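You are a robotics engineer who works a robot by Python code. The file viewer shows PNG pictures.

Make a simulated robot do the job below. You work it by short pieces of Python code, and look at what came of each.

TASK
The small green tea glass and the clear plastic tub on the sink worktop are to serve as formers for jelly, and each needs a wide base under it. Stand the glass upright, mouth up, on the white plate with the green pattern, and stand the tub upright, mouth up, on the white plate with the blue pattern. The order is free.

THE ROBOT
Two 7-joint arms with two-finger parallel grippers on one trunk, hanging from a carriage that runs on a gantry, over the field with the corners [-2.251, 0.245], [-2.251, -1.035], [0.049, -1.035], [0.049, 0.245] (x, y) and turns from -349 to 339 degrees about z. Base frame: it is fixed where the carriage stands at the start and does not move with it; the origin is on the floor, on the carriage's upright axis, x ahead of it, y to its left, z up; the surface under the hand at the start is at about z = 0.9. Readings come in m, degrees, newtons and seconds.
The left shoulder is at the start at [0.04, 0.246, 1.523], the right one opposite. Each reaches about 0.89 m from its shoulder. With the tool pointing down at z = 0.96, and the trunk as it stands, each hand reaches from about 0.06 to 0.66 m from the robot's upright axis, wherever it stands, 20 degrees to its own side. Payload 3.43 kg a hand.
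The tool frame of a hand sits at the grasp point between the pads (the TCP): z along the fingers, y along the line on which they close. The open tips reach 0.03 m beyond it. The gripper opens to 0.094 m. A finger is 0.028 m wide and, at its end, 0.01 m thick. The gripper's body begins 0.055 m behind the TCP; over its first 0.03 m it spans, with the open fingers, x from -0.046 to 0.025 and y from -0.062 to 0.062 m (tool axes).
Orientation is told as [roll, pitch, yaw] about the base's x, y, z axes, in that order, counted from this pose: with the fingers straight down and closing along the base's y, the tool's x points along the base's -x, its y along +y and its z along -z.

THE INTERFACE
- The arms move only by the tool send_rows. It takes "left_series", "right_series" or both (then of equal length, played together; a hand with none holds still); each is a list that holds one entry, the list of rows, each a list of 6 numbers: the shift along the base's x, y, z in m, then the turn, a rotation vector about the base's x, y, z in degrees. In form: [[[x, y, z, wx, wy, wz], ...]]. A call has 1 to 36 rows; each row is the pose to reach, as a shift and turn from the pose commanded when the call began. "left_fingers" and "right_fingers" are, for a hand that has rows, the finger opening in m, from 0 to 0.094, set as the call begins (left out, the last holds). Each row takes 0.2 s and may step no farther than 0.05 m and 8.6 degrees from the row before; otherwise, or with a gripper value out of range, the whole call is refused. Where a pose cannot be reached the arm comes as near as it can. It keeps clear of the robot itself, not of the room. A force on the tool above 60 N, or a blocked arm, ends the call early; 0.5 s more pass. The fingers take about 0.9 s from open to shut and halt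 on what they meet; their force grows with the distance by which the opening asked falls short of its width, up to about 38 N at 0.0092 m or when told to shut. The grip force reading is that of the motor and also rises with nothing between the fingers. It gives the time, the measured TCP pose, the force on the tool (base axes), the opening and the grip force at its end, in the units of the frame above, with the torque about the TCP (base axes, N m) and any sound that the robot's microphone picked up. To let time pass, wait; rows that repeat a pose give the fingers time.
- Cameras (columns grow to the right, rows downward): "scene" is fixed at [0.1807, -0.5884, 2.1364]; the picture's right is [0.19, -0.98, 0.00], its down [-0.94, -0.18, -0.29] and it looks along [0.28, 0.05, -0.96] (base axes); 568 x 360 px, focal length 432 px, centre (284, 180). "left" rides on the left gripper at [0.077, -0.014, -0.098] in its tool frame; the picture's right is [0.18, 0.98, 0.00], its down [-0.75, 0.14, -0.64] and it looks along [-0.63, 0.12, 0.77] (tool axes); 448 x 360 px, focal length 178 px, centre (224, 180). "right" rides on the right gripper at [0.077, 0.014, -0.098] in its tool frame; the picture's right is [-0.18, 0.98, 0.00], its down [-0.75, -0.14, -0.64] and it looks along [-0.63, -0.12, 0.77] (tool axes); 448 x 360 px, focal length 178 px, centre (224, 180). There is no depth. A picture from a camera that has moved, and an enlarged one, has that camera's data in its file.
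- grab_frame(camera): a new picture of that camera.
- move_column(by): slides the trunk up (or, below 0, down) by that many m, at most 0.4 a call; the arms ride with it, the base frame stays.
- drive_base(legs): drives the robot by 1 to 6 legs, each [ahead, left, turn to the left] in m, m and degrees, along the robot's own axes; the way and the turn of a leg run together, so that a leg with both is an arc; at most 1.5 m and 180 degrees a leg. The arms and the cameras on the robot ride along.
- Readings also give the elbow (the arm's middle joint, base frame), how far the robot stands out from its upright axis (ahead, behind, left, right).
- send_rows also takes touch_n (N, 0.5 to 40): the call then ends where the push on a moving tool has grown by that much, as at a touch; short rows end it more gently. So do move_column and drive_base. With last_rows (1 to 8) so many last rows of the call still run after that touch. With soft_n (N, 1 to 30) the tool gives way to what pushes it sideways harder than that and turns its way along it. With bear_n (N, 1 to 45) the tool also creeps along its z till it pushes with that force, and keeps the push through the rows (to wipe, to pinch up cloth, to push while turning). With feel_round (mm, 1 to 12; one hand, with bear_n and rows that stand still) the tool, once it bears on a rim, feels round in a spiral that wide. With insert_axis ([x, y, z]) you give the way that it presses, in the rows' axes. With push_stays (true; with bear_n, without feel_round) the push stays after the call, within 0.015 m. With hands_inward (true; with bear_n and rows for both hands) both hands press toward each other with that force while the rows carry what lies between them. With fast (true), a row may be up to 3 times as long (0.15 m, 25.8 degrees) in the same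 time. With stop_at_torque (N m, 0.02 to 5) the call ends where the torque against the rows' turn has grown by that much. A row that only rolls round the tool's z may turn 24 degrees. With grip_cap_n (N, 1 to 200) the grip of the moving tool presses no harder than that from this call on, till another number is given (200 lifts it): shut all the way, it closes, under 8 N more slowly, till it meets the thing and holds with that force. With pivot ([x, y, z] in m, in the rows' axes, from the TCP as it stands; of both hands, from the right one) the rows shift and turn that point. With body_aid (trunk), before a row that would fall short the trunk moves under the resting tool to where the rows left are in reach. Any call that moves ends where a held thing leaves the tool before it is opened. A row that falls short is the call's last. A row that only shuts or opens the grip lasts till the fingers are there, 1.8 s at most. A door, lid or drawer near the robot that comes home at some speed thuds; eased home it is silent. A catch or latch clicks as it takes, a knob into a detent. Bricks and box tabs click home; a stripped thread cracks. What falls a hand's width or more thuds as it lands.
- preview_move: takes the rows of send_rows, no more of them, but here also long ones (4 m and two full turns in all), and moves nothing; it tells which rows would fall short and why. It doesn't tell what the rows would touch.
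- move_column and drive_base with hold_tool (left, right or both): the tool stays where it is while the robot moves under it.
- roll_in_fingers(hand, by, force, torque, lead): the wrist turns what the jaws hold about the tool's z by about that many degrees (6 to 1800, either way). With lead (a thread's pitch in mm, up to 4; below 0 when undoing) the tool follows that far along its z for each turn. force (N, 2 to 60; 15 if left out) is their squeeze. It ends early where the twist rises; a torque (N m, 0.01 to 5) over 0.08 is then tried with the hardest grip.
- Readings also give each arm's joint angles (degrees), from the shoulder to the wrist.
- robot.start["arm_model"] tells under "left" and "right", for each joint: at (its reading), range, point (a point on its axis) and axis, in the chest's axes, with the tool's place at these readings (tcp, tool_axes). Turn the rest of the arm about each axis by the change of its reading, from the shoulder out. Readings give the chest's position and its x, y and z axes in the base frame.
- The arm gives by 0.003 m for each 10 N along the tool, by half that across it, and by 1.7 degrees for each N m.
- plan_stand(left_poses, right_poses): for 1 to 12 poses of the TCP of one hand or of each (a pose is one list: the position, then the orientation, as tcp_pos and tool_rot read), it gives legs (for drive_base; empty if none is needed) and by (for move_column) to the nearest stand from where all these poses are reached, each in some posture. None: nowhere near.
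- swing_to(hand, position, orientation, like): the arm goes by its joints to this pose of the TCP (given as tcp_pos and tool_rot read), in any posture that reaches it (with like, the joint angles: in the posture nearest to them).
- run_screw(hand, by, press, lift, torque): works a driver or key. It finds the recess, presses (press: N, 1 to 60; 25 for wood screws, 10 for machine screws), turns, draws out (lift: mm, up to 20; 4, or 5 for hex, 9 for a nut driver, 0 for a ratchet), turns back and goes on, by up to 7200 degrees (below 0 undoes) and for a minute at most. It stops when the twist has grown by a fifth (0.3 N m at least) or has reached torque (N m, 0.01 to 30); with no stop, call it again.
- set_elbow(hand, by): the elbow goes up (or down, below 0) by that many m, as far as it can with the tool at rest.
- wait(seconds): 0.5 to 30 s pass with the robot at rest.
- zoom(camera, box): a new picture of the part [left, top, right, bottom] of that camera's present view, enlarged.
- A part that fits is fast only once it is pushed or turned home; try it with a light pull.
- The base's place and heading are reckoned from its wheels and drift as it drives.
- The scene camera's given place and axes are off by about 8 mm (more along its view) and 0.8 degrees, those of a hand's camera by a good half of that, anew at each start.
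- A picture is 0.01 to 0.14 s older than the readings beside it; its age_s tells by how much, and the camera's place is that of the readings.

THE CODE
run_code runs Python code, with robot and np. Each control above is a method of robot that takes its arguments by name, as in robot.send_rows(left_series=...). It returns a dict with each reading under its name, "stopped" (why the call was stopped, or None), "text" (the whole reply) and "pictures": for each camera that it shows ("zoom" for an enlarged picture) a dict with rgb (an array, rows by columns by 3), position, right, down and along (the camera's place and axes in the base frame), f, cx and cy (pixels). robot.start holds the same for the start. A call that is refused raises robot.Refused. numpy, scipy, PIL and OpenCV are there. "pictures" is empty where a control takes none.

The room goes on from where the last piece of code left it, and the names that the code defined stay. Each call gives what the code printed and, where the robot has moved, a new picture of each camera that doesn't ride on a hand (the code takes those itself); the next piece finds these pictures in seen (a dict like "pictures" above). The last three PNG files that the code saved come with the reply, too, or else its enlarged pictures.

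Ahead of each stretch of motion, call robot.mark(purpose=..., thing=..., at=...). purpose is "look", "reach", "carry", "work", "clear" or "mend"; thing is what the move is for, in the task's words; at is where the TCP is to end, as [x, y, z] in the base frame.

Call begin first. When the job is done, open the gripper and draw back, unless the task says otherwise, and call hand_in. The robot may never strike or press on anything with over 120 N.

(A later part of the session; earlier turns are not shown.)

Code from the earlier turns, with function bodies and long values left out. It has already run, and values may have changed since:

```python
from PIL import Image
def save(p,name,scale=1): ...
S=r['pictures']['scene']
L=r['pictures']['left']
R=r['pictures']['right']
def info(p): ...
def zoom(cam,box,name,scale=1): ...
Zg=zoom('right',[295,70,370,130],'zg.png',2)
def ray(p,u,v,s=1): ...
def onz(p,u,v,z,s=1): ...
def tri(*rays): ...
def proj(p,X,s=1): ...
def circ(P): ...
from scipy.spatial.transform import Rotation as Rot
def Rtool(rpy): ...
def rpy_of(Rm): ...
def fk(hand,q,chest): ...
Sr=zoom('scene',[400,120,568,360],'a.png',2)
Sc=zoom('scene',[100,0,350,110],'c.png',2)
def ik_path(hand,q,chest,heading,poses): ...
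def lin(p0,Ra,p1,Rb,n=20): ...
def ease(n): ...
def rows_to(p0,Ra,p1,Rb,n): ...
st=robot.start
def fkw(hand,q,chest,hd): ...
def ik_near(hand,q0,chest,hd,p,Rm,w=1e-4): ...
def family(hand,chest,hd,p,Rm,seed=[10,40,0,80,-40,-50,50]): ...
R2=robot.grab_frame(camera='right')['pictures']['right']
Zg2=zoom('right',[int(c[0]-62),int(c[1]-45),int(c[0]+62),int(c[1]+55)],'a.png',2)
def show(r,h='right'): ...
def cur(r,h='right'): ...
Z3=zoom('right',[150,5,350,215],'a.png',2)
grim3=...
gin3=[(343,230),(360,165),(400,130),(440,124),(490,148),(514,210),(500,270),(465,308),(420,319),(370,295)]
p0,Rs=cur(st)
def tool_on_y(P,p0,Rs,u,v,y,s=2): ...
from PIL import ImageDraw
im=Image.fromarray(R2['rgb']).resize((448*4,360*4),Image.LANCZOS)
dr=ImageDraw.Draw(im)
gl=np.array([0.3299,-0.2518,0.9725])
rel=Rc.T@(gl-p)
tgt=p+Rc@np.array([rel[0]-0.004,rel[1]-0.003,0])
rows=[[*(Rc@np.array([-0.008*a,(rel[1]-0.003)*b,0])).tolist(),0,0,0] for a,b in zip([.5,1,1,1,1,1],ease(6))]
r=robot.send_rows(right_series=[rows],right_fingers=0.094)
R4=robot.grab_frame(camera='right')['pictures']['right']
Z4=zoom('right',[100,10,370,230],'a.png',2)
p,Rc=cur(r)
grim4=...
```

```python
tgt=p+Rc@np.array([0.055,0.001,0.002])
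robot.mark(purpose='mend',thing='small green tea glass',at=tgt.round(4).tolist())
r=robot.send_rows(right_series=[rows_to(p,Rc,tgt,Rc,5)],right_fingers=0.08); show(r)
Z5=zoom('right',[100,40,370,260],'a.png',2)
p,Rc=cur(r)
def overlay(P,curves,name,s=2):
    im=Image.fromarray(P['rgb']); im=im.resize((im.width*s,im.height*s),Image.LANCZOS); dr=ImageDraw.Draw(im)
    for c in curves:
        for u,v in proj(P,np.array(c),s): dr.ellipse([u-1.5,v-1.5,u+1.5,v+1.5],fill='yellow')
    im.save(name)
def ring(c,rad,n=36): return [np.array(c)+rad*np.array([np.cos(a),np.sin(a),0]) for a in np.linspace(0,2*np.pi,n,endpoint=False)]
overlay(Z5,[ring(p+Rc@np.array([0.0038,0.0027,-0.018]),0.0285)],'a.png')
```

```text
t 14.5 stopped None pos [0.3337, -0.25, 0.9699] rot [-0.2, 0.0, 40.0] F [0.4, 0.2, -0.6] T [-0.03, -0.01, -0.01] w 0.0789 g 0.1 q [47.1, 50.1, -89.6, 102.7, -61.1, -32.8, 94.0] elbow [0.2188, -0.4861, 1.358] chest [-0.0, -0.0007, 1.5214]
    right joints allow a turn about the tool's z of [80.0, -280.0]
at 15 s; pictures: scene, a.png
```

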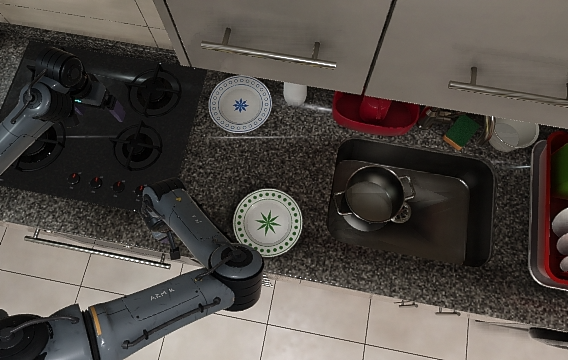

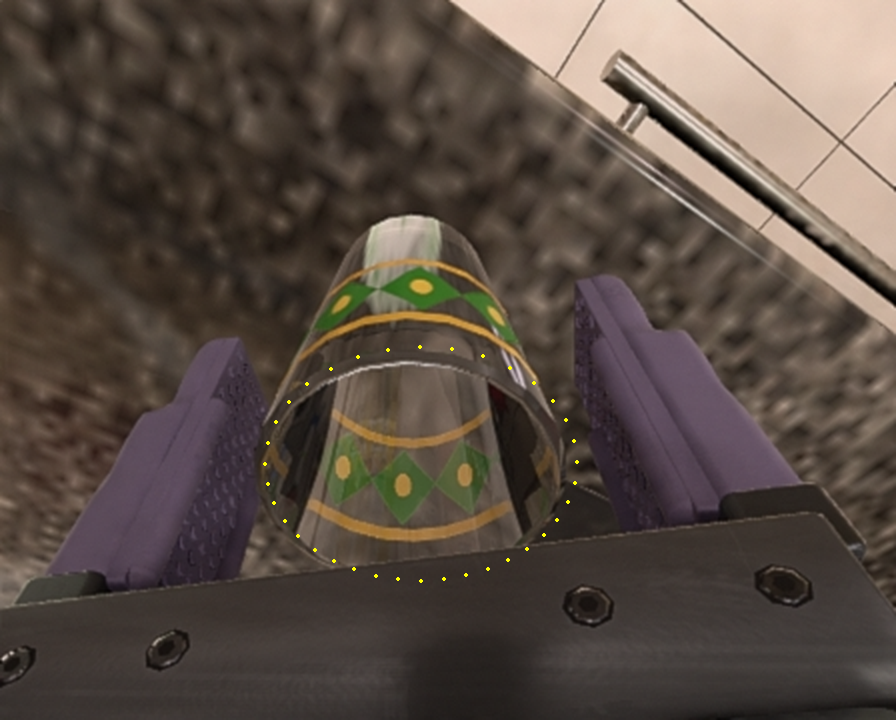

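```python
r=robot.send_rows(right_series=[[[0]*6]],right_fingers=0.0,grip_cap_n=14); show(r)
Z6=zoom('right',[100,40,370,260],'a.png',2)
```

```text
t 16.6 stopped None pos [0.3338, -0.2496, 0.9699] rot [-0.2, 0.0, 40.0] F [0.2, -0.1, -0.1] T [0.02, 0.02, 0.02] w 0.0576 g 11.1 q [47.1, 50.0, -89.5, 102.7, -61.2, -32.9, 94.0] elbow [0.2188, -0.4861, 1.358] chest [-0.0, -0.0007, 1.5214]
    left_mean force [0.12, 0.08, 0.1]
    right_mean force [0.01, -0.07, 0.02]
    right joints allow a turn about the tool's z of [80.0, -280.0]
at 17 s; pictures: scene, a.png
```

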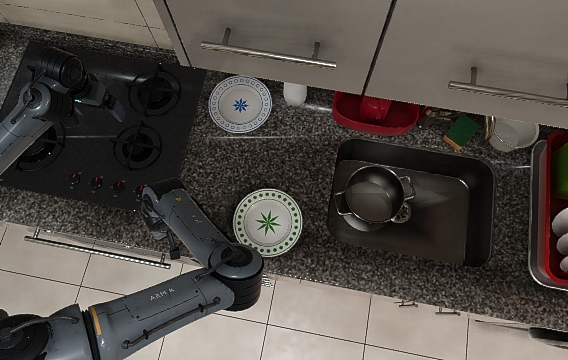

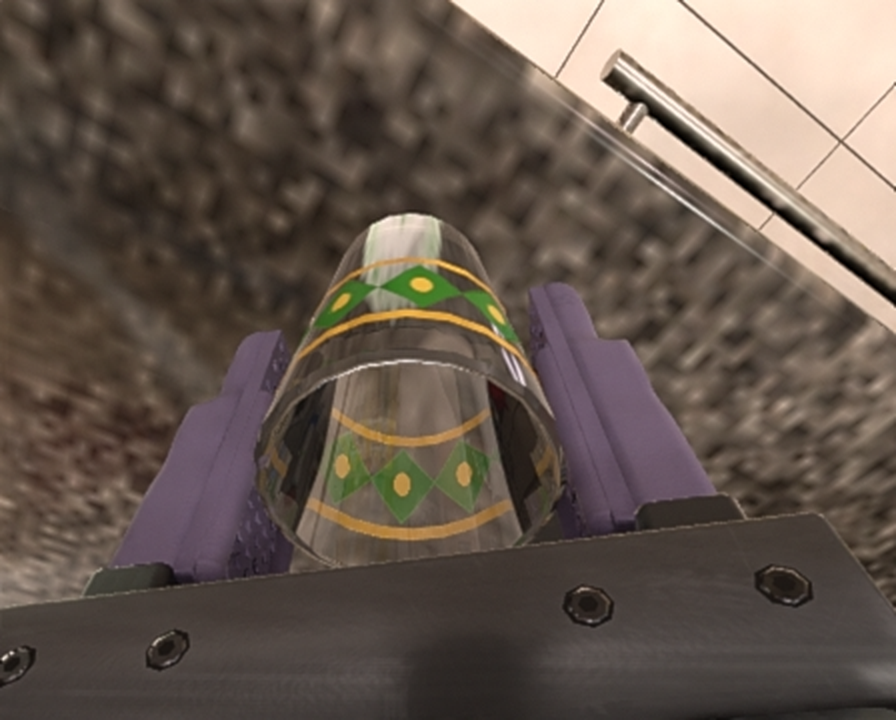

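```python
from scipy.interpolate import BSpline
def curve(ctrl,n):
    ctrl=np.array(ctrl,float); k=min(2,len(ctrl)-1); m=len(ctrl)
    t=np.r_[[0]*k,np.linspace(0,1,m-k+1),[1]*k]
    P=BSpline(t,ctrl,k)(np.linspace(0,1,400)); s=np.r_[0,np.cumsum(np.linalg.norm(np.diff(P,axis=0),axis=1))]
    e=ease(n)*s[-1]
    return np.stack([np.interp(e,s,P[:,i]) for i in range(3)],1)
def rows_curve(ctrl,n,Ra=None,Rb=None,rot_from=0.0,rot_to=1.0):
    P=curve(ctrl,n)-np.array(ctrl[0]); w=np.zeros(3) if Ra is None else Rot.from_matrix(Rb@Ra.T).as_rotvec(degrees=True)
    t=np.clip((np.linspace(0,1,n+1)[1:]-rot_from)/(rot_to-rot_from),0,1); t=t*t*(3-2*t)
    return [[*P[i].tolist(),*(w*t[i]).tolist()] for i in range(n)]
p,Rc=cur(r); zg=p[2]
robot.mark(purpose='carry',thing='small green tea glass',at=[0.408,-0.487,0.977])
rows=rows_curve([p,p+[0,0,0.07],[0.408,-0.487,zg+0.07],[0.408,-0.487,zg+0.025]],14)
r=robot.send_rows(right_series=[rows]); show(r)
R7=robot.grab_frame(camera='right')['pictures']['right']; save(R7,'r.png',2)
Z7=zoom('right',[100,40,370,260],'a.png',2)
```

```text
t 19.9 stopped None pos [0.4075, -0.4872, 0.9957] rot [0.1, 0.0, 39.9] F [-0.8, 0.4, -1.4] T [-0.01, 0.01, -0.03] w 0.0575 g 11.6 q [51.4, 65.2, -84.9, 79.6, -57.2, -9.7, 60.8] elbow [0.1756, -0.541, 1.4189] chest [0.0, -0.0006, 1.5232]
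    right joints allow a turn about the tool's z of [120.0, -250.0]
at 20 s; pictures: scene, r.png, a.png
```

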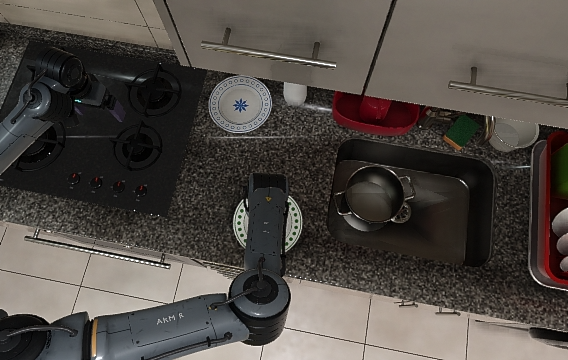

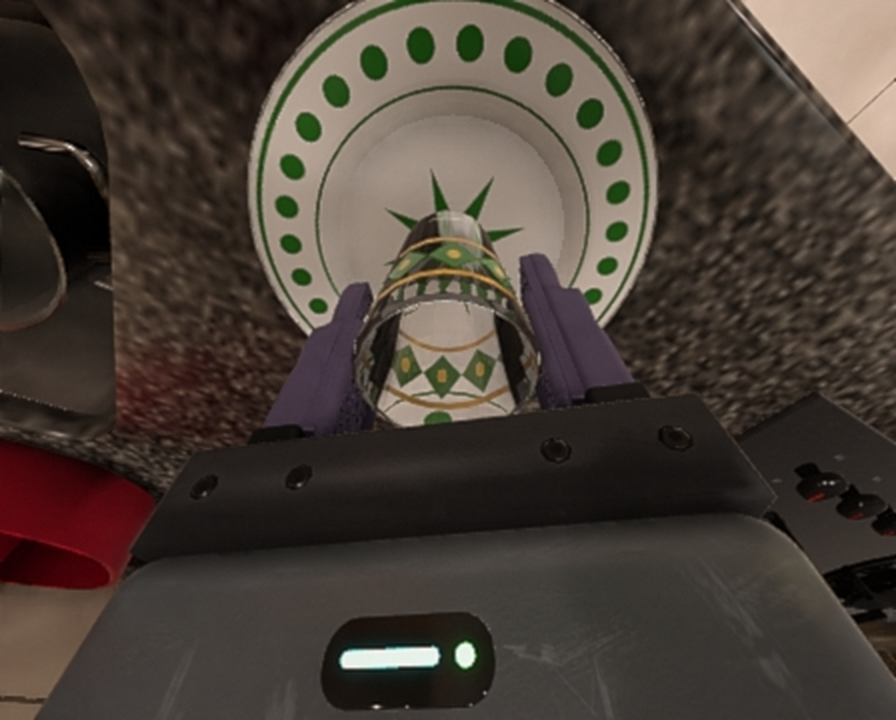

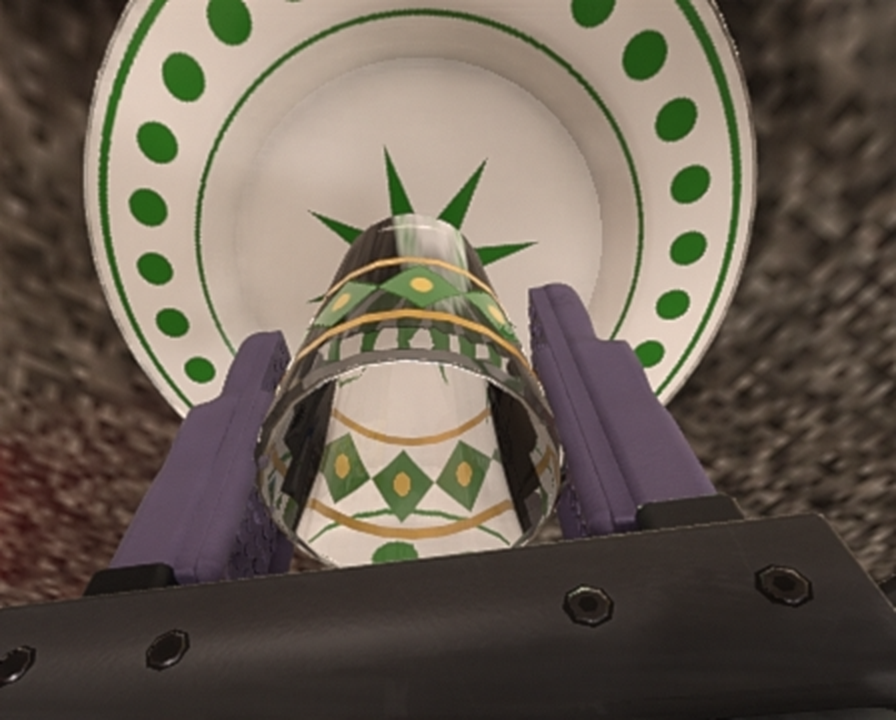

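```python
p,Rc=cur(r)
cc=circ([onz(Z7,*a,0.906,2) for a in [(308,210),(385,145),(488,158),(538,242)]]); print(cc, p+Rc@np.array([0.0038,0.0027,0]))
rows=[[0,0,-d,0,0,0] for d in [0.005,0.010,0.013,0.0155,0.018,0.020,0.022,0.024,0.026,0.028,0.030]]
if np.linalg.norm(cc[0]-(p+Rc@np.array([0.0038,0.0027,0]))[:2])<0.01:
    r=robot.send_rows(right_series=[rows],touch_n=2.5); show(r)
Z8=zoom('right',[100,40,370,260],'a.png',2)
```

```text
(array([ 0.4051, -0.4854]), 0.0395, 0.00026) [ 0.4029 -0.4876  0.9957]
t 22.0 stopped stopped in row 8 (right hand): the force on the tool changed by as much as was asked; the commanded pose now lies on the row's line, as far along as the tool got pos [0.4078, -0.4873, 0.9746] rot [0.0, 0.1, 39.9] F [0.7, -0.3, -0.2] T [0.0, -0.01, 0.01] w 0.0575 g 11.7 q [49.8, 63.0, -85.3, 76.2, -54.9, -9.4, 59.4] elbow [0.1814, -0.537, 1.4078] chest [0.0, -0.0006, 1.5232]
    right joints allow a turn about the tool's z of [120.0, -250.0]
    stopped in row 8 (right hand) the force on the tool changed by as much as was asked; the commanded pose now lies on the row's line, as far along as the tool got
at 22 s; pictures: scene, a.png
```

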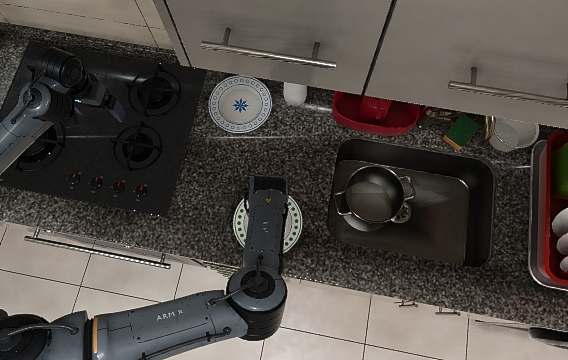

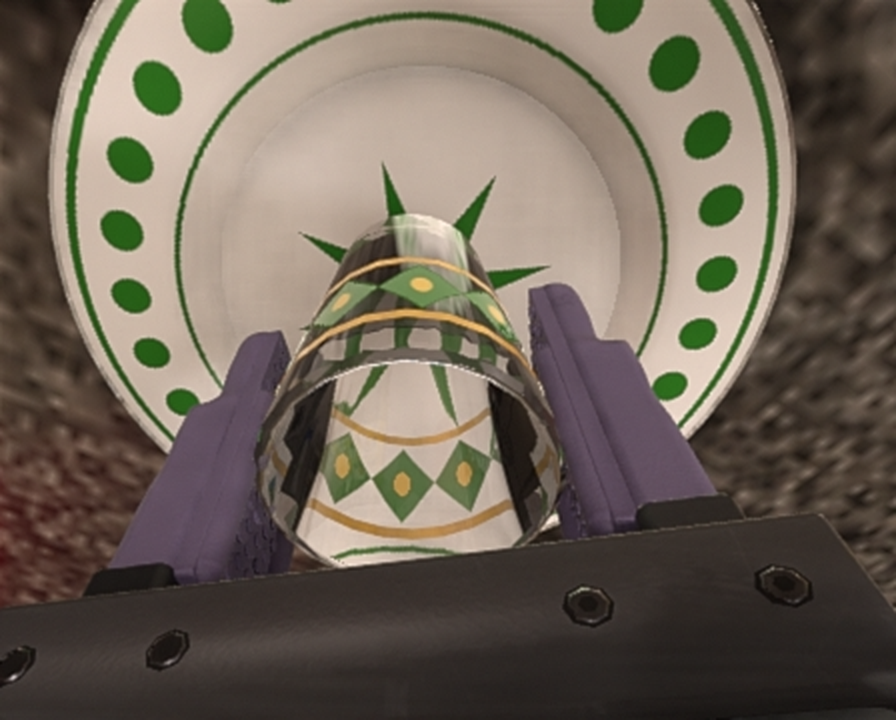

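```python
p,Rc=cur(r); pl,Rl=cur(r,'left'); qn=np.array(r['right_joint angles']); ch=np.array(r['chest position'])
nrm=np.array([1.236,0,0.69]); nrm/=np.linalg.norm(nrm)
def gap(P): return -((np.array(P)-[0.871,0,0.9])@nrm)
back=np.array([0.30,-0.40,1.075]); Rb=Rtool([-11,0,42])
qb,e,pts=ik_path('right',qn,ch,0,lin(p,Rc,back,Rb)); print('back',qb.round(),e,pts[3])
for hd,yb,dz in [(30,-0.95,0),(30,-0.95,-0.1),(25,-0.92,-0.1),(20,-0.88,-0.12),(20,-0.88,-0.15)]:
    c=np.array([0.035,yb,1.523+dz])
    P0,Ra,pts=fkw('right',qb,c-[0,0,dz],hd); print('stand',hd,yb,dz,'tcp',P0,'j5',pts[4],round(gap(pts[4]),3))
    for T in ([0.70,-1.135,1.05],[0.745,-1.135,0.97]):
        q,e,pts=ik_path('right',qb,c,hd,lin(P0+[0,0,dz],Ra,T,Rtool([-11,0,76])))
        print('    ',q.round(),round(e,4),'elbow',pts[3],round(gap(pts[3]),3),'j5',pts[4],round(gap(pts[4]),3))
for T,rp in [([0.50,0.18,1.165],[0,-25,0]),([0.47,0.16,1.165],[0,-30,0]),([0.45,0.12,1.165],[0,-35,0])]:
    print(ik_path('left',r['left_joint angles'],ch,0,lin(pl,Rl,T,Rtool(rp))))
    print(robot.preview_move(right_series=[rows_curve([p,p+[0,0,0.11],back],14,Rc,Rb,0.4,1)],left_series=[rows_to(pl,Rl,T,Rtool(rp),14)])['text'])
```

```text
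back [ 49.  79. -85. 123. -61. -36.  85.] 1.8868965947783067e-07 [ 0.1116 -0.5741  1.4639]
stand 30 -0.95 0 tcp [ 0.4945 -1.1459  1.0748] j5 [ 0.4899 -1.1485  1.3322] 0.122
     [ 58.  63. -82.  79. -60. -19.  56.] 0.0 elbow [ 0.472  -1.3131  1.4286] 0.091 j5 [ 0.6682 -1.142   1.313 ] -0.024
     [ 55.  49. -86.  52. -51. -12.  44.] 0.0 elbow [ 0.4866 -1.2436  1.384 ] 0.1 j5 [ 0.7034 -1.1362  1.2337] -0.016
stand 30 -0.95 -0.1 tcp [ 0.4945 -1.1459  1.0748] j5 [ 0.4899 -1.1485  1.3322] 0.122
     [ 65.  68. -76.  89. -75. -19.  62.] 0.0 elbow [ 0.4681 -1.3345  1.3649] 0.125 j5 [ 0.6692 -1.1394  1.3134] -0.025
     [ 62.  59. -81.  69. -63. -16.  50.] 0.0 elbow [ 0.4862 -1.2889  1.3312] 0.126 j5 [ 0.7086 -1.1404  1.2333] -0.021
stand 25 -0.92 -0.1 tcp [ 0.4757 -1.1552  1.0748] j5 [ 0.4708 -1.1574  1.3322] 0.139
     [ 67.  63. -77.  84. -75. -19.  56.] 0.0 elbow [ 0.4491 -1.3179  1.3594] 0.144 j5 [ 0.6675 -1.141   1.3132] -0.024
     [ 64.  53. -82.  63. -64. -16.  45.] 0.0 elbow [ 0.4692 -1.2679  1.3265] 0.143 j5 [ 0.7064 -1.1407  1.2332] -0.019
stand 20 -0.88 -0.12 tcp [ 0.4535 -1.1527  1.0748] j5 [ 0.4485 -1.1545  1.3322] 0.158
     [ 70.  60. -76.  80. -78. -18.  51.] 0.0 elbow [ 0.4271 -1.2955  1.3434] 0.171 j5 [ 0.6649 -1.1416  1.3131] -0.021
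     [ 67.  50. -82.  58. -66. -15.  39.] 0.0 elbow [ 0.4506 -1.2436  1.3126] 0.166 j5 [ 0.7039 -1.1405  1.2331] -0.016
stand 20 -0.88 -0.15 tcp [ 0.4535 -1.1527  1.0748] j5 [ 0.4485 -1.1545  1.3322] 0.158
     [ 73.  61. -75.  81. -82. -17.  52.] 0.0 elbow [ 0.4275 -1.2978  1.3234] 0.181 j5 [ 0.6649 -1.1407  1.3133] -0.021
     [ 69.  51. -80.  61. -70. -15.  40.] 0.0 elbow [ 0.4498 -1.2519  1.2946] 0.175 j5 [ 0.7049 -1.1412  1.233 ] -0.017
(array([  7.2011,   9.3604, -20.9066, 114.7934,  22.8338, -95.2589,
        -0.0211]), np.float64(8.979785659401315e-07), array([[0.04  , 0.1726, 1.5232],
       [0.04  , 0.2456, 1.5232],
       [0.0526, 0.2621, 1.4237],
       [0.1112, 0.2897, 1.1934],
       [0.3522, 0.18  , 1.2978],
       [0.4198, 0.18  , 1.3372],
       [0.443 , 0.18  , 1.2874]]))
every row is in reach
(array([  3.894 ,  16.5037, -29.5624, 121.1514,  25.4757, -90.6364,
         8.0073]), np.float64(1.7333430913002487e-06), array([[0.04  , 0.1726, 1.5232],
       [0.04  , 0.2456, 1.5232],
       [0.0466, 0.2744, 1.426 ],
       [0.0895, 0.327 , 1.1966],
       [0.3084, 0.1709, 1.2901],
       [0.375 , 0.1599, 1.3296],
       [0.4025, 0.16  , 1.2819]]))
every row is in reach
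(array([ 11.162 ,  27.3231, -48.0429, 123.5146,  28.2111, -87.593 ,
        25.3543]), np.float64(2.435762469757234e-06), array([[0.04  , 0.1726, 1.5232],
       [0.04  , 0.2456, 1.5232],
       [0.0575, 0.2922, 1.4346],
       [0.1209, 0.3804, 1.2214],
       [0.2813, 0.1534, 1.2829],
       [0.3411, 0.1199, 1.3207],
       [0.3726, 0.12  , 1.2756]]))
every row is in reach
at 22 s; pictures: scene
```

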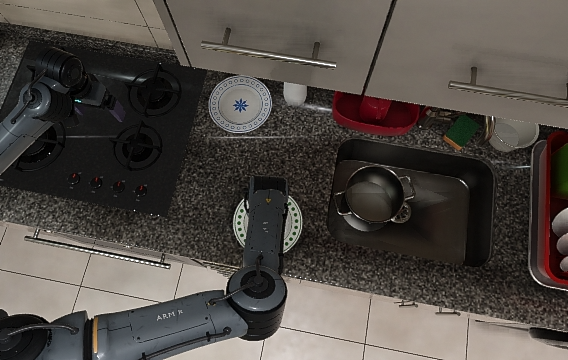

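```python
def cam_at(hand,pos,Rm):
    P=L if hand=='left' else R; p0,Rs=cur(st,hand); M=Rm@Rs.T
    return dict(position=np.array(pos)+M@(P['position']-p0),right=M@P['right'],down=M@P['down'],along=M@P['along'],f=P['f'],cx=P['cx'],cy=P['cy'])
cands=np.array([onz(S,455,165,z,2.5) for z in (1.35,1.42,1.5)])
for T,rp in [([0.48,0.14,1.25],[0,-55,-15]),([0.48,0.14,1.27],[0,-60,-15]),([0.48,0.14,1.27],[0,-55,-20]),([0.48,0.14,1.3],[0,-60,-20]),([0.48,0.14,1.25],[0,-45,-20])]:
    print(T,rp,proj(cam_at('left',T,Rtool(rp)),cands,2).round().tolist())
    q,e,pts=ik_path('left',r['left_joint angles'],ch,0,lin(pl,Rl,T,Rtool(rp))); print('   ',q.round(),round(e,4),pts[3],pts[4])
    print('   ',robot.preview_move(left_series=[rows_to(pl,Rl,T,Rtool(rp),14)])['text'])
```

```text
[0.48, 0.14, 1.25] [0, -55, -15] [[-5.0, 380.0], [-100.0, 462.0], [-234.0, 577.0]]
    [-11. -13.  -7. 133.  -1. -69. -16.] 0.0001 [0.0074 0.1682 1.1935] [0.2635 0.1773 1.3173]
    every row is in reach
[0.48, 0.14, 1.27] [0, -60, -15] [[5.0, 336.0], [-78.0, 413.0], [-189.0, 517.0]]
    [-12. -12.  -5. 135.  -9. -65.  -9.] 0.0 [0.003  0.1723 1.193 ] [0.257  0.1883 1.3206]
    every row is in reach
[0.48, 0.14, 1.27] [0, -55, -20] [[58.0, 359.0], [-21.0, 429.0], [-127.0, 524.0]]
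    [ -8. -23.   4. 134.  -6. -77. -39.] 0.0802 [0.0279 0.1154 1.2091] [0.2706 0.1996 1.3318]
    left hand would fall short: row 12, 13, 14 (row 12: the arm would meet the robot's body; short by 0.011 m and 3.0 degrees; another posture of the arm reaches the last pose; with body_aid the robot looks for a place from which the rows are in reach)
[0.48, 0.14, 1.3] [0, -60, -20] [[65.0, 306.0], [-6.0, 374.0], [-98.0, 461.0]]
    [ -5. -23.   7. 138.  -6. -78. -47.] 0.1338 [0.041  0.1167 1.2083] [0.2678 0.2139 1.3502]
    left hand would fall short: row 12, 13, 14 (row 12: the arm would meet the robot's body; short by 0.016 m and 4.0 degrees; another posture of the arm reaches the last pose; with body_aid the robot looks for a place from which the rows are in reach)
[0.48, 0.14, 1.25] [0, -45, -20] [[32.0, 429.0], [-71.0, 509.0], [-224.0, 629.0]]
    [ -4. -13.  -9. 131.  14. -85. -31.] 0.0 [0.049  0.1672 1.1922] [0.2911 0.1661 1.342 ]
    every row is in reach
at 22 s; pictures: scene
```

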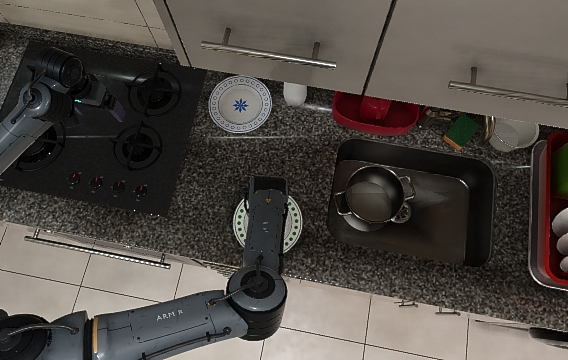

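```python
TL=[0.48,0.18,1.27]; RL=Rtool([0,-60,-8])
rr=rows_curve([p,p+[0,0,0.075],p+[0,0,0.105],back],14,Rc,Rb,0.45,1); rl=rows_to(pl,Rl,TL,RL,14)
print(np.round(rr,3))
pv=robot.preview_move(right_series=[rr],left_series=[rl])['text']; print(pv)
if pv.startswith('every'):
    robot.mark(purpose='clear',thing='small green tea glass',at=back.tolist())
    r=robot.send_rows(right_series=[[[0]*6]],right_fingers=0.085); show(r)
    if r['right_gripper_width']>0.075:
        r=robot.send_rows(right_series=[rr],left_series=[rl]); show(r); show(r,'left'); print(r['stands out'])
S9=zoom('scene',[210,180,330,265],'a.png',2)
L9=robot.grab_frame(camera='left')['pictures']['left']; save(L9,'l.png',2)
R9=robot.grab_frame(camera='right')['pictures']['right']; save(R9,'r.png',2)
```

```text
[[ 0.    -0.     0.003 -0.    -0.     0.   ]
 [ 0.     0.     0.013 -0.    -0.     0.   ]
 [-0.     0.     0.027 -0.    -0.     0.   ]
 [ 0.     0.     0.046 -0.    -0.     0.   ]
 [ 0.     0.     0.068 -0.    -0.     0.   ]
 [-0.     0.     0.091 -0.    -0.     0.   ]
 [-0.018  0.014  0.099 -0.192 -0.17   0.049]
 [-0.037  0.03   0.101 -1.028 -0.909  0.262]
 [-0.055  0.045  0.101 -2.33  -2.059  0.594]
 [-0.072  0.058  0.101 -3.881 -3.43   0.99 ]
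 [-0.087  0.07   0.101 -5.464 -4.829  1.394]
 [-0.098  0.079  0.101 -6.864 -6.066  1.751]
 [-0.105  0.085  0.101 -7.862 -6.948  2.006]
 [-0.108  0.087  0.1   -8.243 -7.285  2.103]]
every row is in reach
t 22.7 stopped None pos [0.4078, -0.4873, 0.9746] rot [0.0, 0.1, 39.9] F [-0.5, 0.1, -0.2] T [0.01, 0.02, 0.01] w 0.0845 g 0.1 q [49.8, 63.0, -85.3, 76.2, -54.9, -9.4, 59.4] elbow [0.1814, -0.537, 1.4078] chest [0.0, -0.0006, 1.5232]
    left_mean force [0.13, 0.05, -0.01]
    right_mean force [0.18, 0.11, 0.09]
    right joints allow a turn about the tool's z of [120.0, -250.0]
t 26.0 stopped None pos [0.3005, -0.4005, 1.075] rot [-10.9, -0.4, 42.1] F [-0.5, 0.8, 0.2] T [0.01, -0.03, 0.0] w 0.0845 g 0.1 q [47.1, 79.9, -83.4, 123.5, -60.8, -35.8, 84.2] elbow [0.1085, -0.5733, 1.4659] chest [0.0001, -0.0005, 1.5233]
    left joints allow a turn about the tool's z of [300.0, -40.0]
    right joints allow a turn about the tool's z of [80.0, -250.0]
t 26.0 stopped None pos [0.4799, 0.1789, 1.2726] rot [-0.5, -59.9, -7.3] F [0.0, 0.2, -0.3] T [0.01, 0.02, 0.0] w 0.0938 g 0.0 q [-8.8, 11.5, -13.7, 136.0, 4.6, -65.5, 7.6] elbow [0.0162, 0.306, 1.1906] chest [0.0001, -0.0005, 1.5233]
    left joints allow a turn about the tool's z of [300.0, -40.0]
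    right joints allow a turn about the tool's z of [80.0, -250.0]
[0.52, 0.094, 0.371, 0.646]
at 26 s; pictures: scene, a.png, l.png, r.png
```

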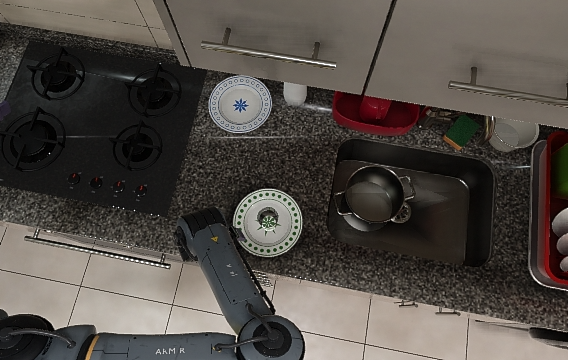

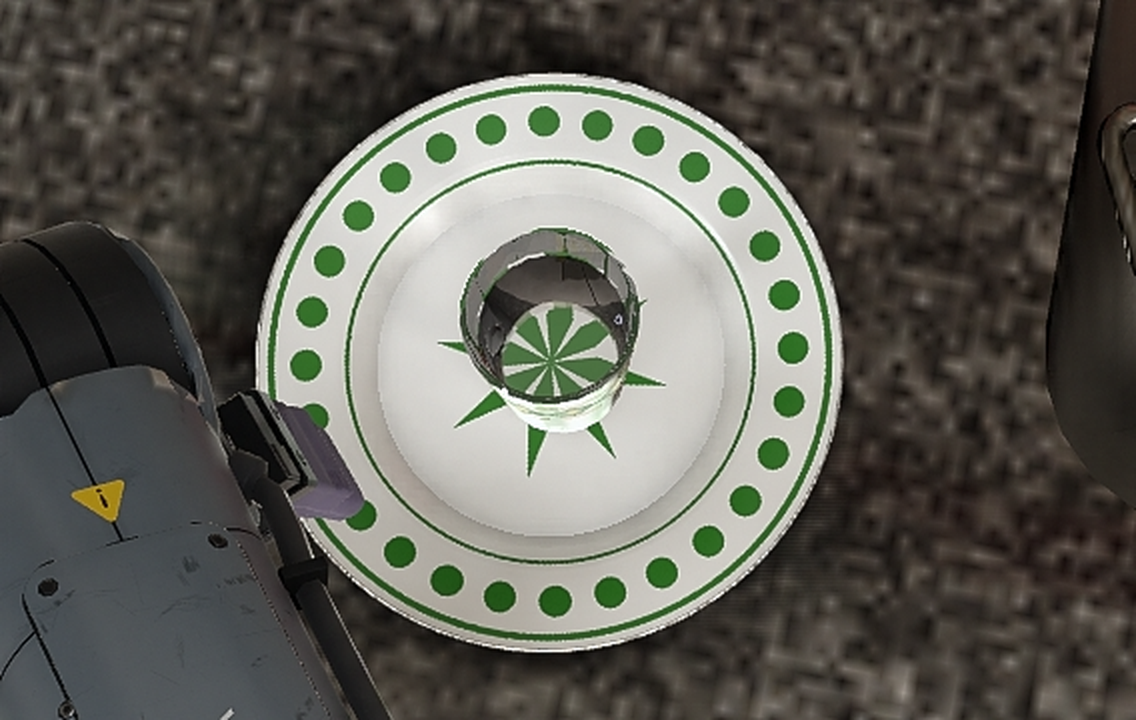

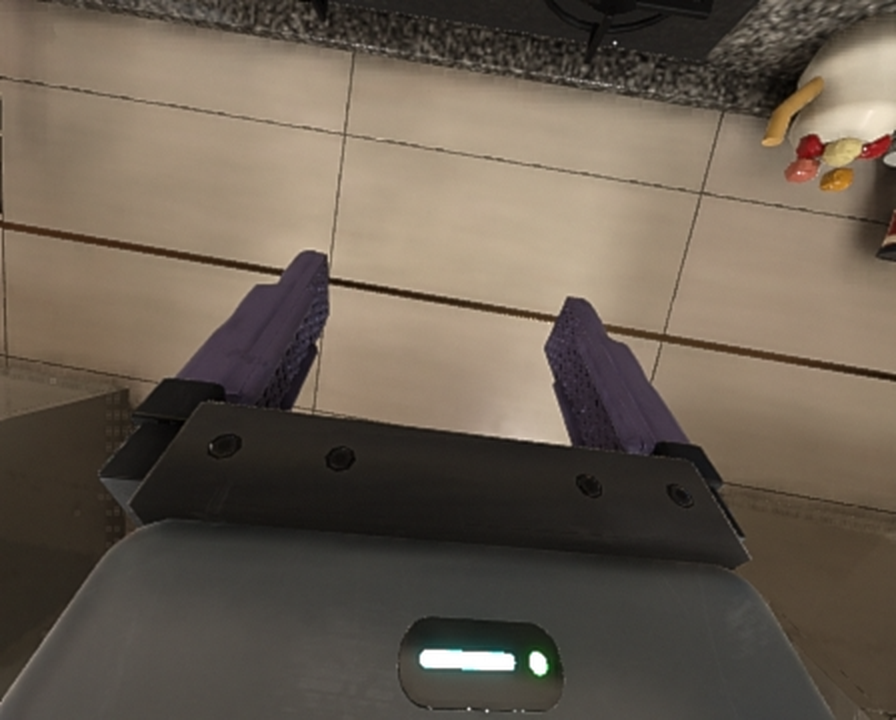

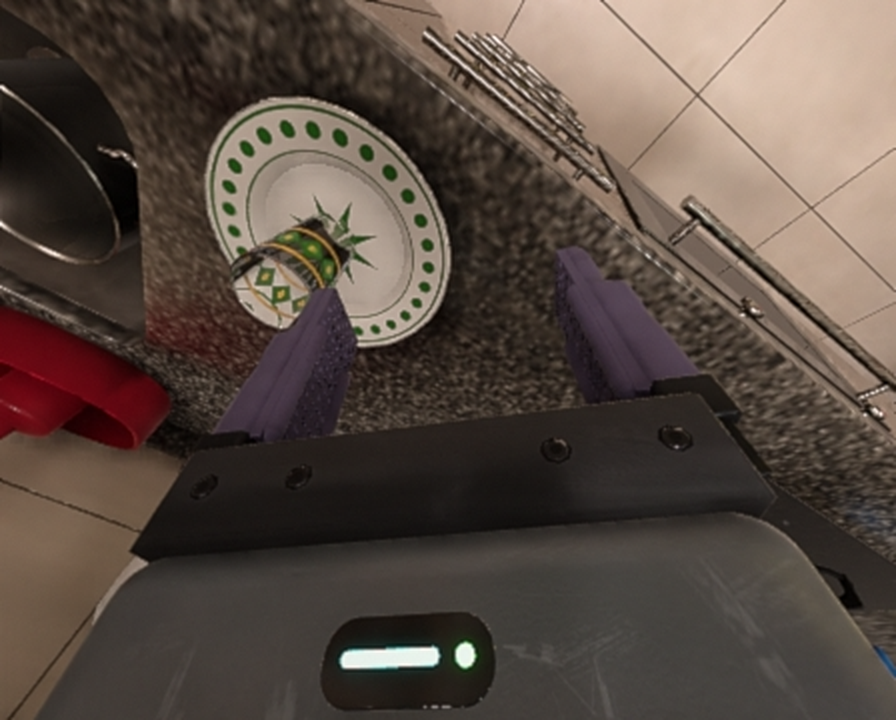

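```python
def onx(P,u,v,x,s=2):
    o,d=ray(P,u,v,s); return o+d*(x-o[0])/d[0]
def ony(P,u,v,y,s=2):
    o,d=ray(P,u,v,s); return o+d*(y-o[1])/d[1]
print('tile cross',tri(ray(L9,345,133,2),ray(Sc,217,122,2)))
for x in (0.88,0.9,0.92): print(x,onx(L9,125,388,x),onx(L9,0,374,x),onx(L9,800,512,x))
for y in (-0.29,-0.31,-0.33): print(y,ony(L9,125,388,y),ony(L9,0,422,y))
Z9=zoom('left',[0,160,150,360],'a.png',2)
Z10=zoom('left',[300,200,448,360],'b.png',2)
```

```text
tile cross (array([ 0.9034, -0.0328,  1.0375]), [0.007239691059733691, 0.007239691059733664])
0.88 [ 0.88   -0.3224  1.4708] [ 0.88   -0.5276  1.4838] [0.88   0.7435 1.4802]
0.9 [ 0.9    -0.3417  1.4791] [ 0.9    -0.5547  1.4926] [0.9    0.765  1.4888]
0.92 [ 0.92   -0.3609  1.4873] [ 0.92   -0.5818  1.5013] [0.92   0.7864 1.4974]
-0.29 [ 0.8463 -0.29    1.4568] [ 0.7029 -0.29    1.4601]
-0.31 [ 0.8671 -0.31    1.4654] [ 0.7176 -0.31    1.4688]
-0.33 [ 0.8879 -0.33    1.474 ] [ 0.7323 -0.33    1.4775]
at 26 s; pictures: a.png, b.png
```

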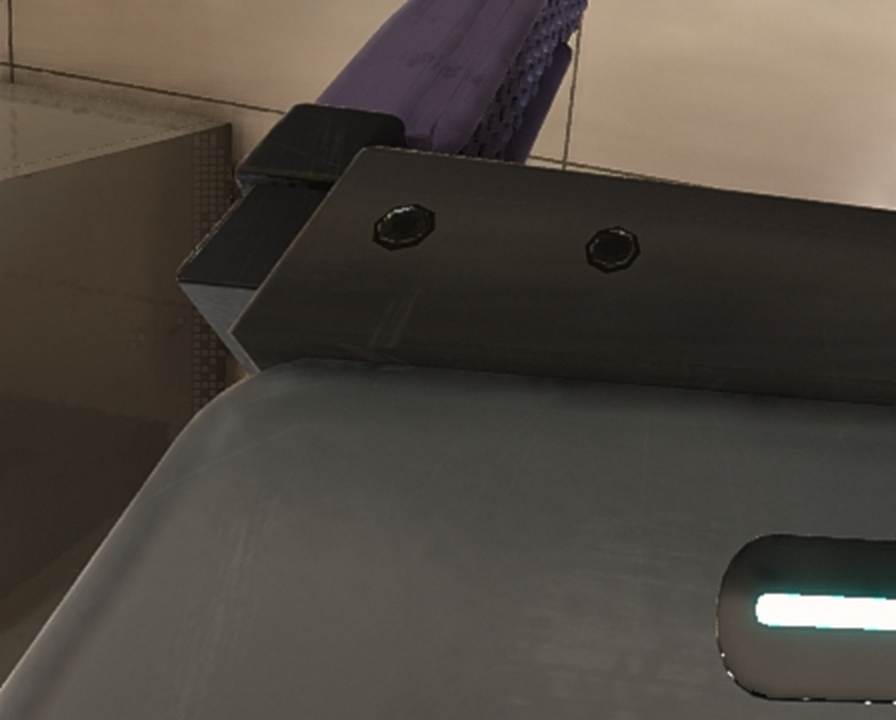

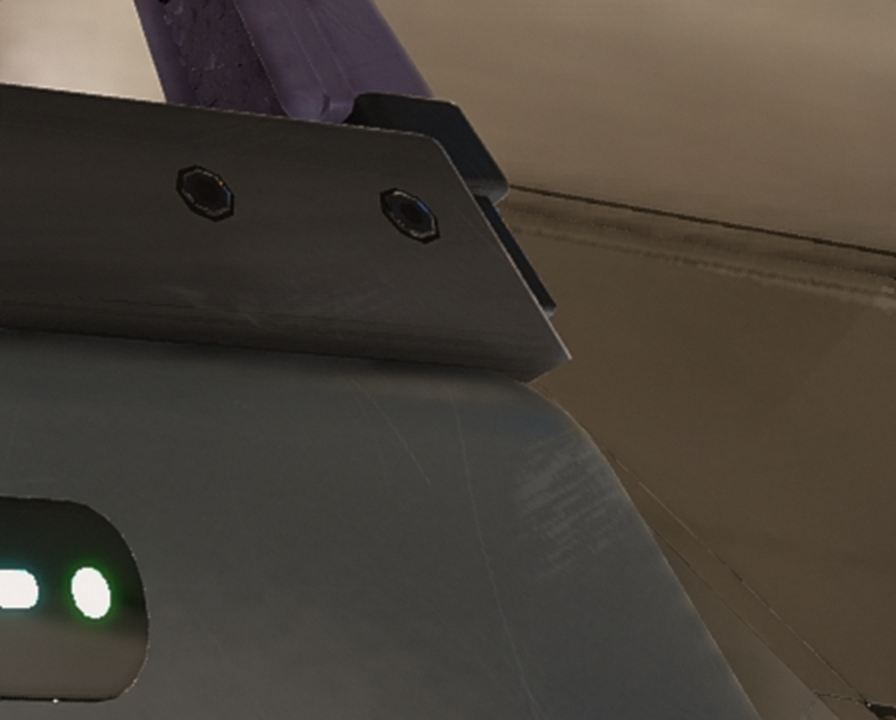

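```python
def leg(r,x,y,h):
    x0,y0,h0=r['robot x, y, heading']; th=np.radians(h-h0)
    k=1 if abs(th)<1e-6 else np.sin(th/2)/(th/2)
    v=Rot.from_euler('z',-(np.radians(h0)+th/2)).apply([x-x0,y-y0,0])/k
    return [float(v[0]),float(v[1]),float(h-h0)]
lg=leg(r,0.035,-0.93,27); print(lg)
robot.mark(purpose='reach',thing='clear plastic tub',at=[0.745,-1.135,0.97])
r=robot.drive_base(legs=[lg]); show(r); show(r,'left'); print(r['robot x, y, heading'])
L11=robot.grab_frame(camera='left')['pictures']['left']; save(L11,'l.png',2)
R11=robot.grab_frame(camera='right')['pictures']['right']; save(R11,'r.png',2)
S11=zoom('scene',[380,90,568,290],'a.png',2)
```

```text
[-0.18251681055013008, -0.921132920023797, 27.1]
t 30.9 stopped None pos [0.4829, -1.1445, 1.0745] rot [-11.0, -0.3, 68.9] F [-0.7, -0.5, 0.4] T [-0.02, 0.0, -0.02] w 0.0845 g 0.0 q [47.1, 80.0, -83.4, 123.4, -60.8, -35.7, 84.1] elbow [0.3888, -1.3859, 1.4644] chest [0.0339, -0.9244, 1.5224]
t 30.9 stopped None pos [0.3797, -0.5479, 1.2702] rot [-0.4, -59.9, 19.6] F [-0.9, -0.1, -0.6] T [-0.04, -0.02, -0.01] w 0.0938 g 0.1 q [-8.8, 11.6, -13.7, 136.0, 4.6, -65.5, 7.6] elbow [-0.0897, -0.6425, 1.1918] chest [0.0339, -0.9244, 1.5224]
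[0.0308, -0.9249, 26.7]
at 31 s; pictures: scene, l.png, r.png, a.png
```

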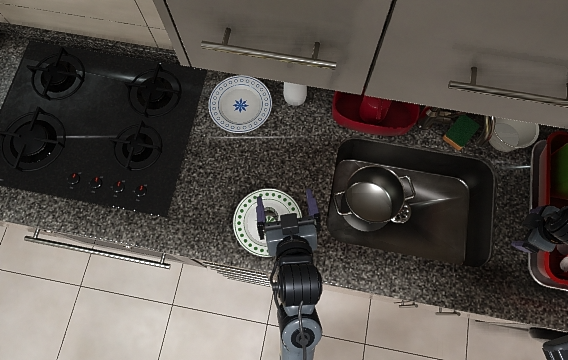

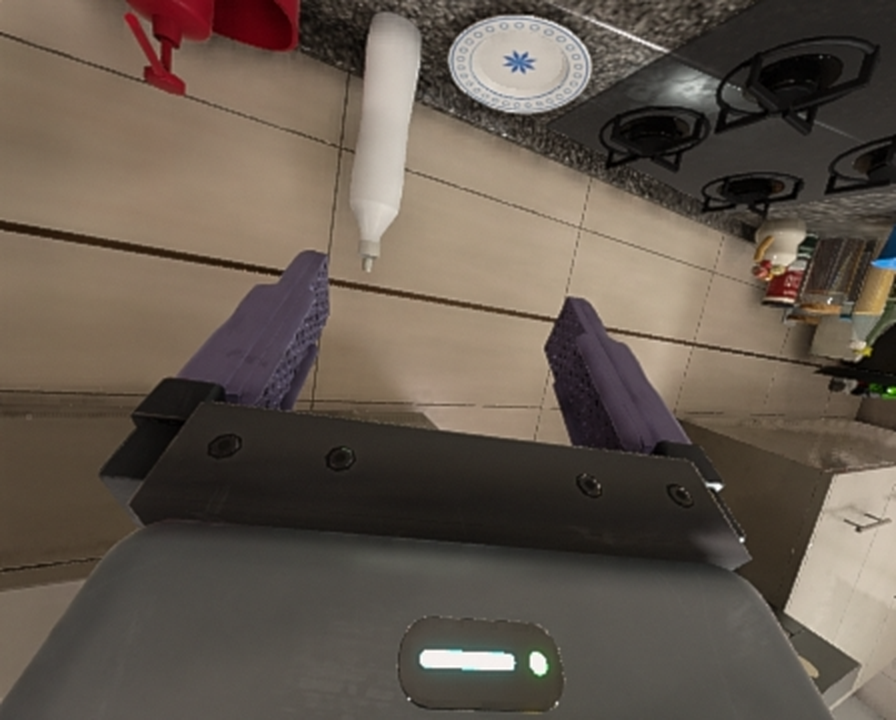

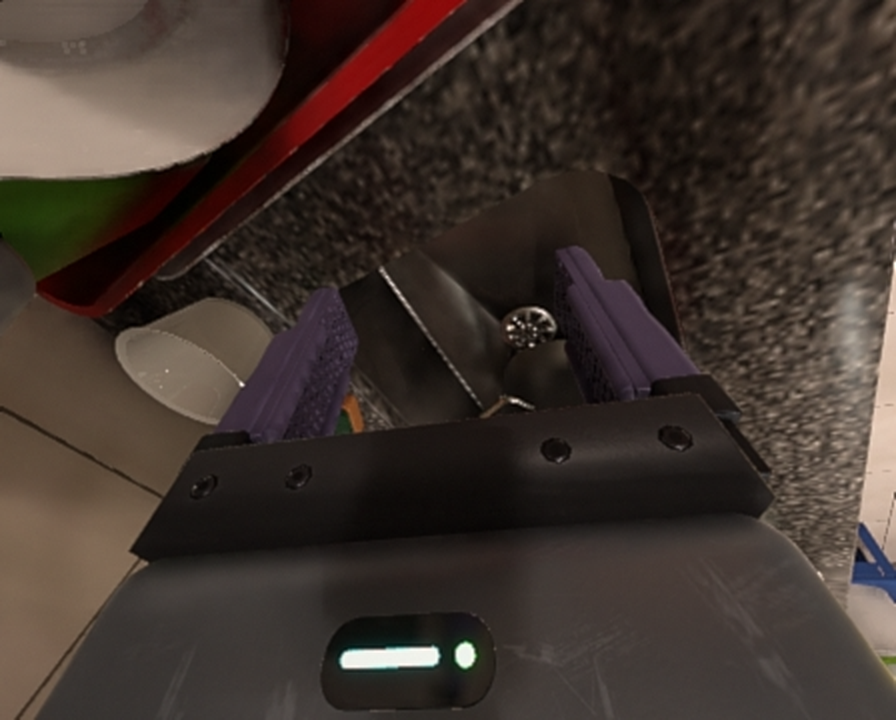

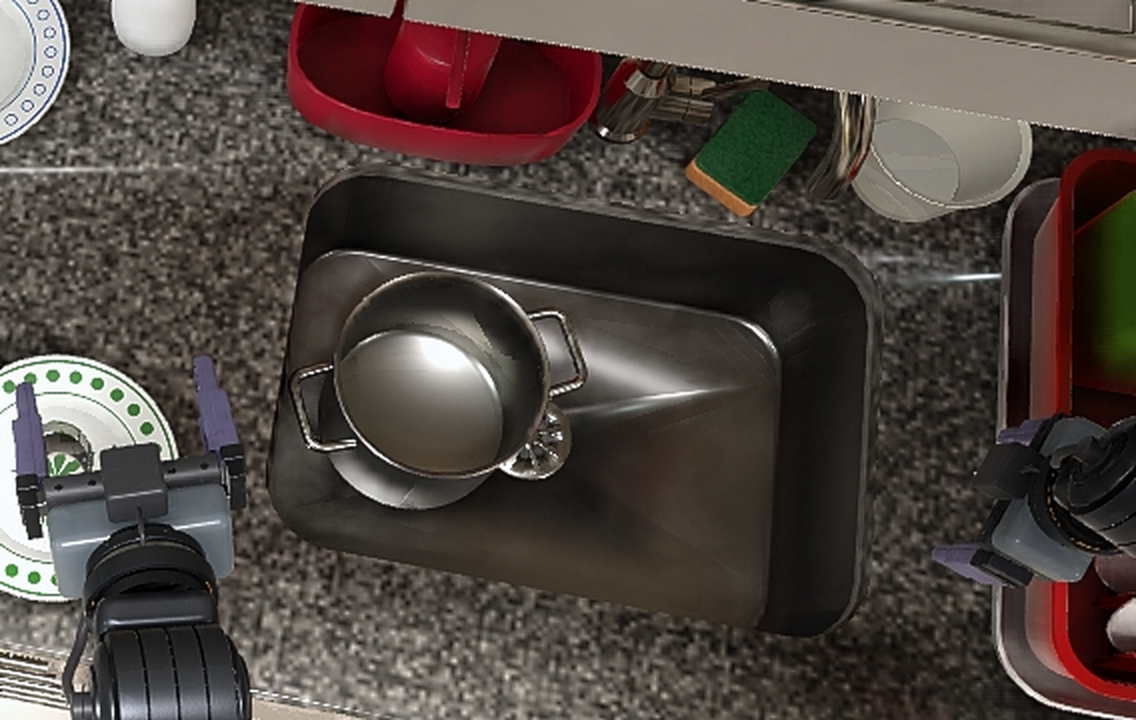

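```python
Z11=zoom('right',[45,135,155,223],'a.png',2)
Z12=zoom('right',[0,0,224,180],'b.png',2)
print(info(R11))
print('blue via left',onz(L11,518,63,0.905,2))
print('cupb edge',[ (onx(L11,0,590,x),) for x in (0.54,0.56)])
print('bottle',onz(L11,395,28,0.9,2),onx(L11,368,270,0.8))
for z in (0.98,1.02,1.06,1.1): print(z,'scene plate edge',onz(Sr,1088,312,z,2),onz(Sr,1108,230,z,2),'hand',onz(R11,200,160,z,2),onz(R11,270,100,z,2),onz(R11,100,178,z,2),onz(R11,35,290,z,2))
```

```text
({'position': array([ 0.4255, -1.2055,  1.1683]), 'right': array([-0.834 ,  0.5195, -0.1859]), 'down': array([0.2845, 0.6934, 0.6619]), 'along': array([ 0.4728,  0.4991, -0.7262]), 'f': 177.6, 'cx': 224.0, 'cy': 180.0, 'age_s': 0.032}, (360, 448, 3))
blue via left [ 0.7684 -0.3239  0.905 ]
cupb edge [(array([ 0.54  , -0.7387,  1.4687]),), (array([ 0.56  , -0.7488,  1.4844]),)]
bottle [ 0.8283 -0.4904  0.9   ] [ 0.8    -0.4911  1.2286]
0.98 scene plate edge [ 0.5351 -1.2618  0.98  ] [ 0.6163 -1.2791  0.98  ] hand [ 0.5994 -1.2549  0.98  ] [ 0.5405 -1.2508  0.98  ] [ 0.6694 -1.2834  0.98  ] [ 0.8331 -1.2765  0.98  ]
1.02 scene plate edge [ 0.5228 -1.2385  1.02  ] [ 0.6013 -1.2552  1.02  ] hand [ 0.5624 -1.2444  1.02  ] [ 0.5161 -1.2412  1.02  ] [ 0.6176 -1.2668  1.02  ] [ 0.7465 -1.2614  1.02  ]
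1.06 scene plate edge [ 0.5106 -1.2152  1.06  ] [ 0.5862 -1.2313  1.06  ] hand [ 0.5255 -1.2339  1.06  ] [ 0.4916 -1.2315  1.06  ] [ 0.5658 -1.2503  1.06  ] [ 0.6599 -1.2463  1.06  ]
1.1 scene plate edge [ 0.4983 -1.1919  1.1   ] [ 0.5711 -1.2074  1.1   ] hand [ 0.4886 -1.2234  1.1   ] [ 0.4672 -1.2219  1.1   ] [ 0.514  -1.2337  1.1   ] [ 0.5733 -1.2313  1.1   ]
at 31 s; pictures: a.png, b.png
```

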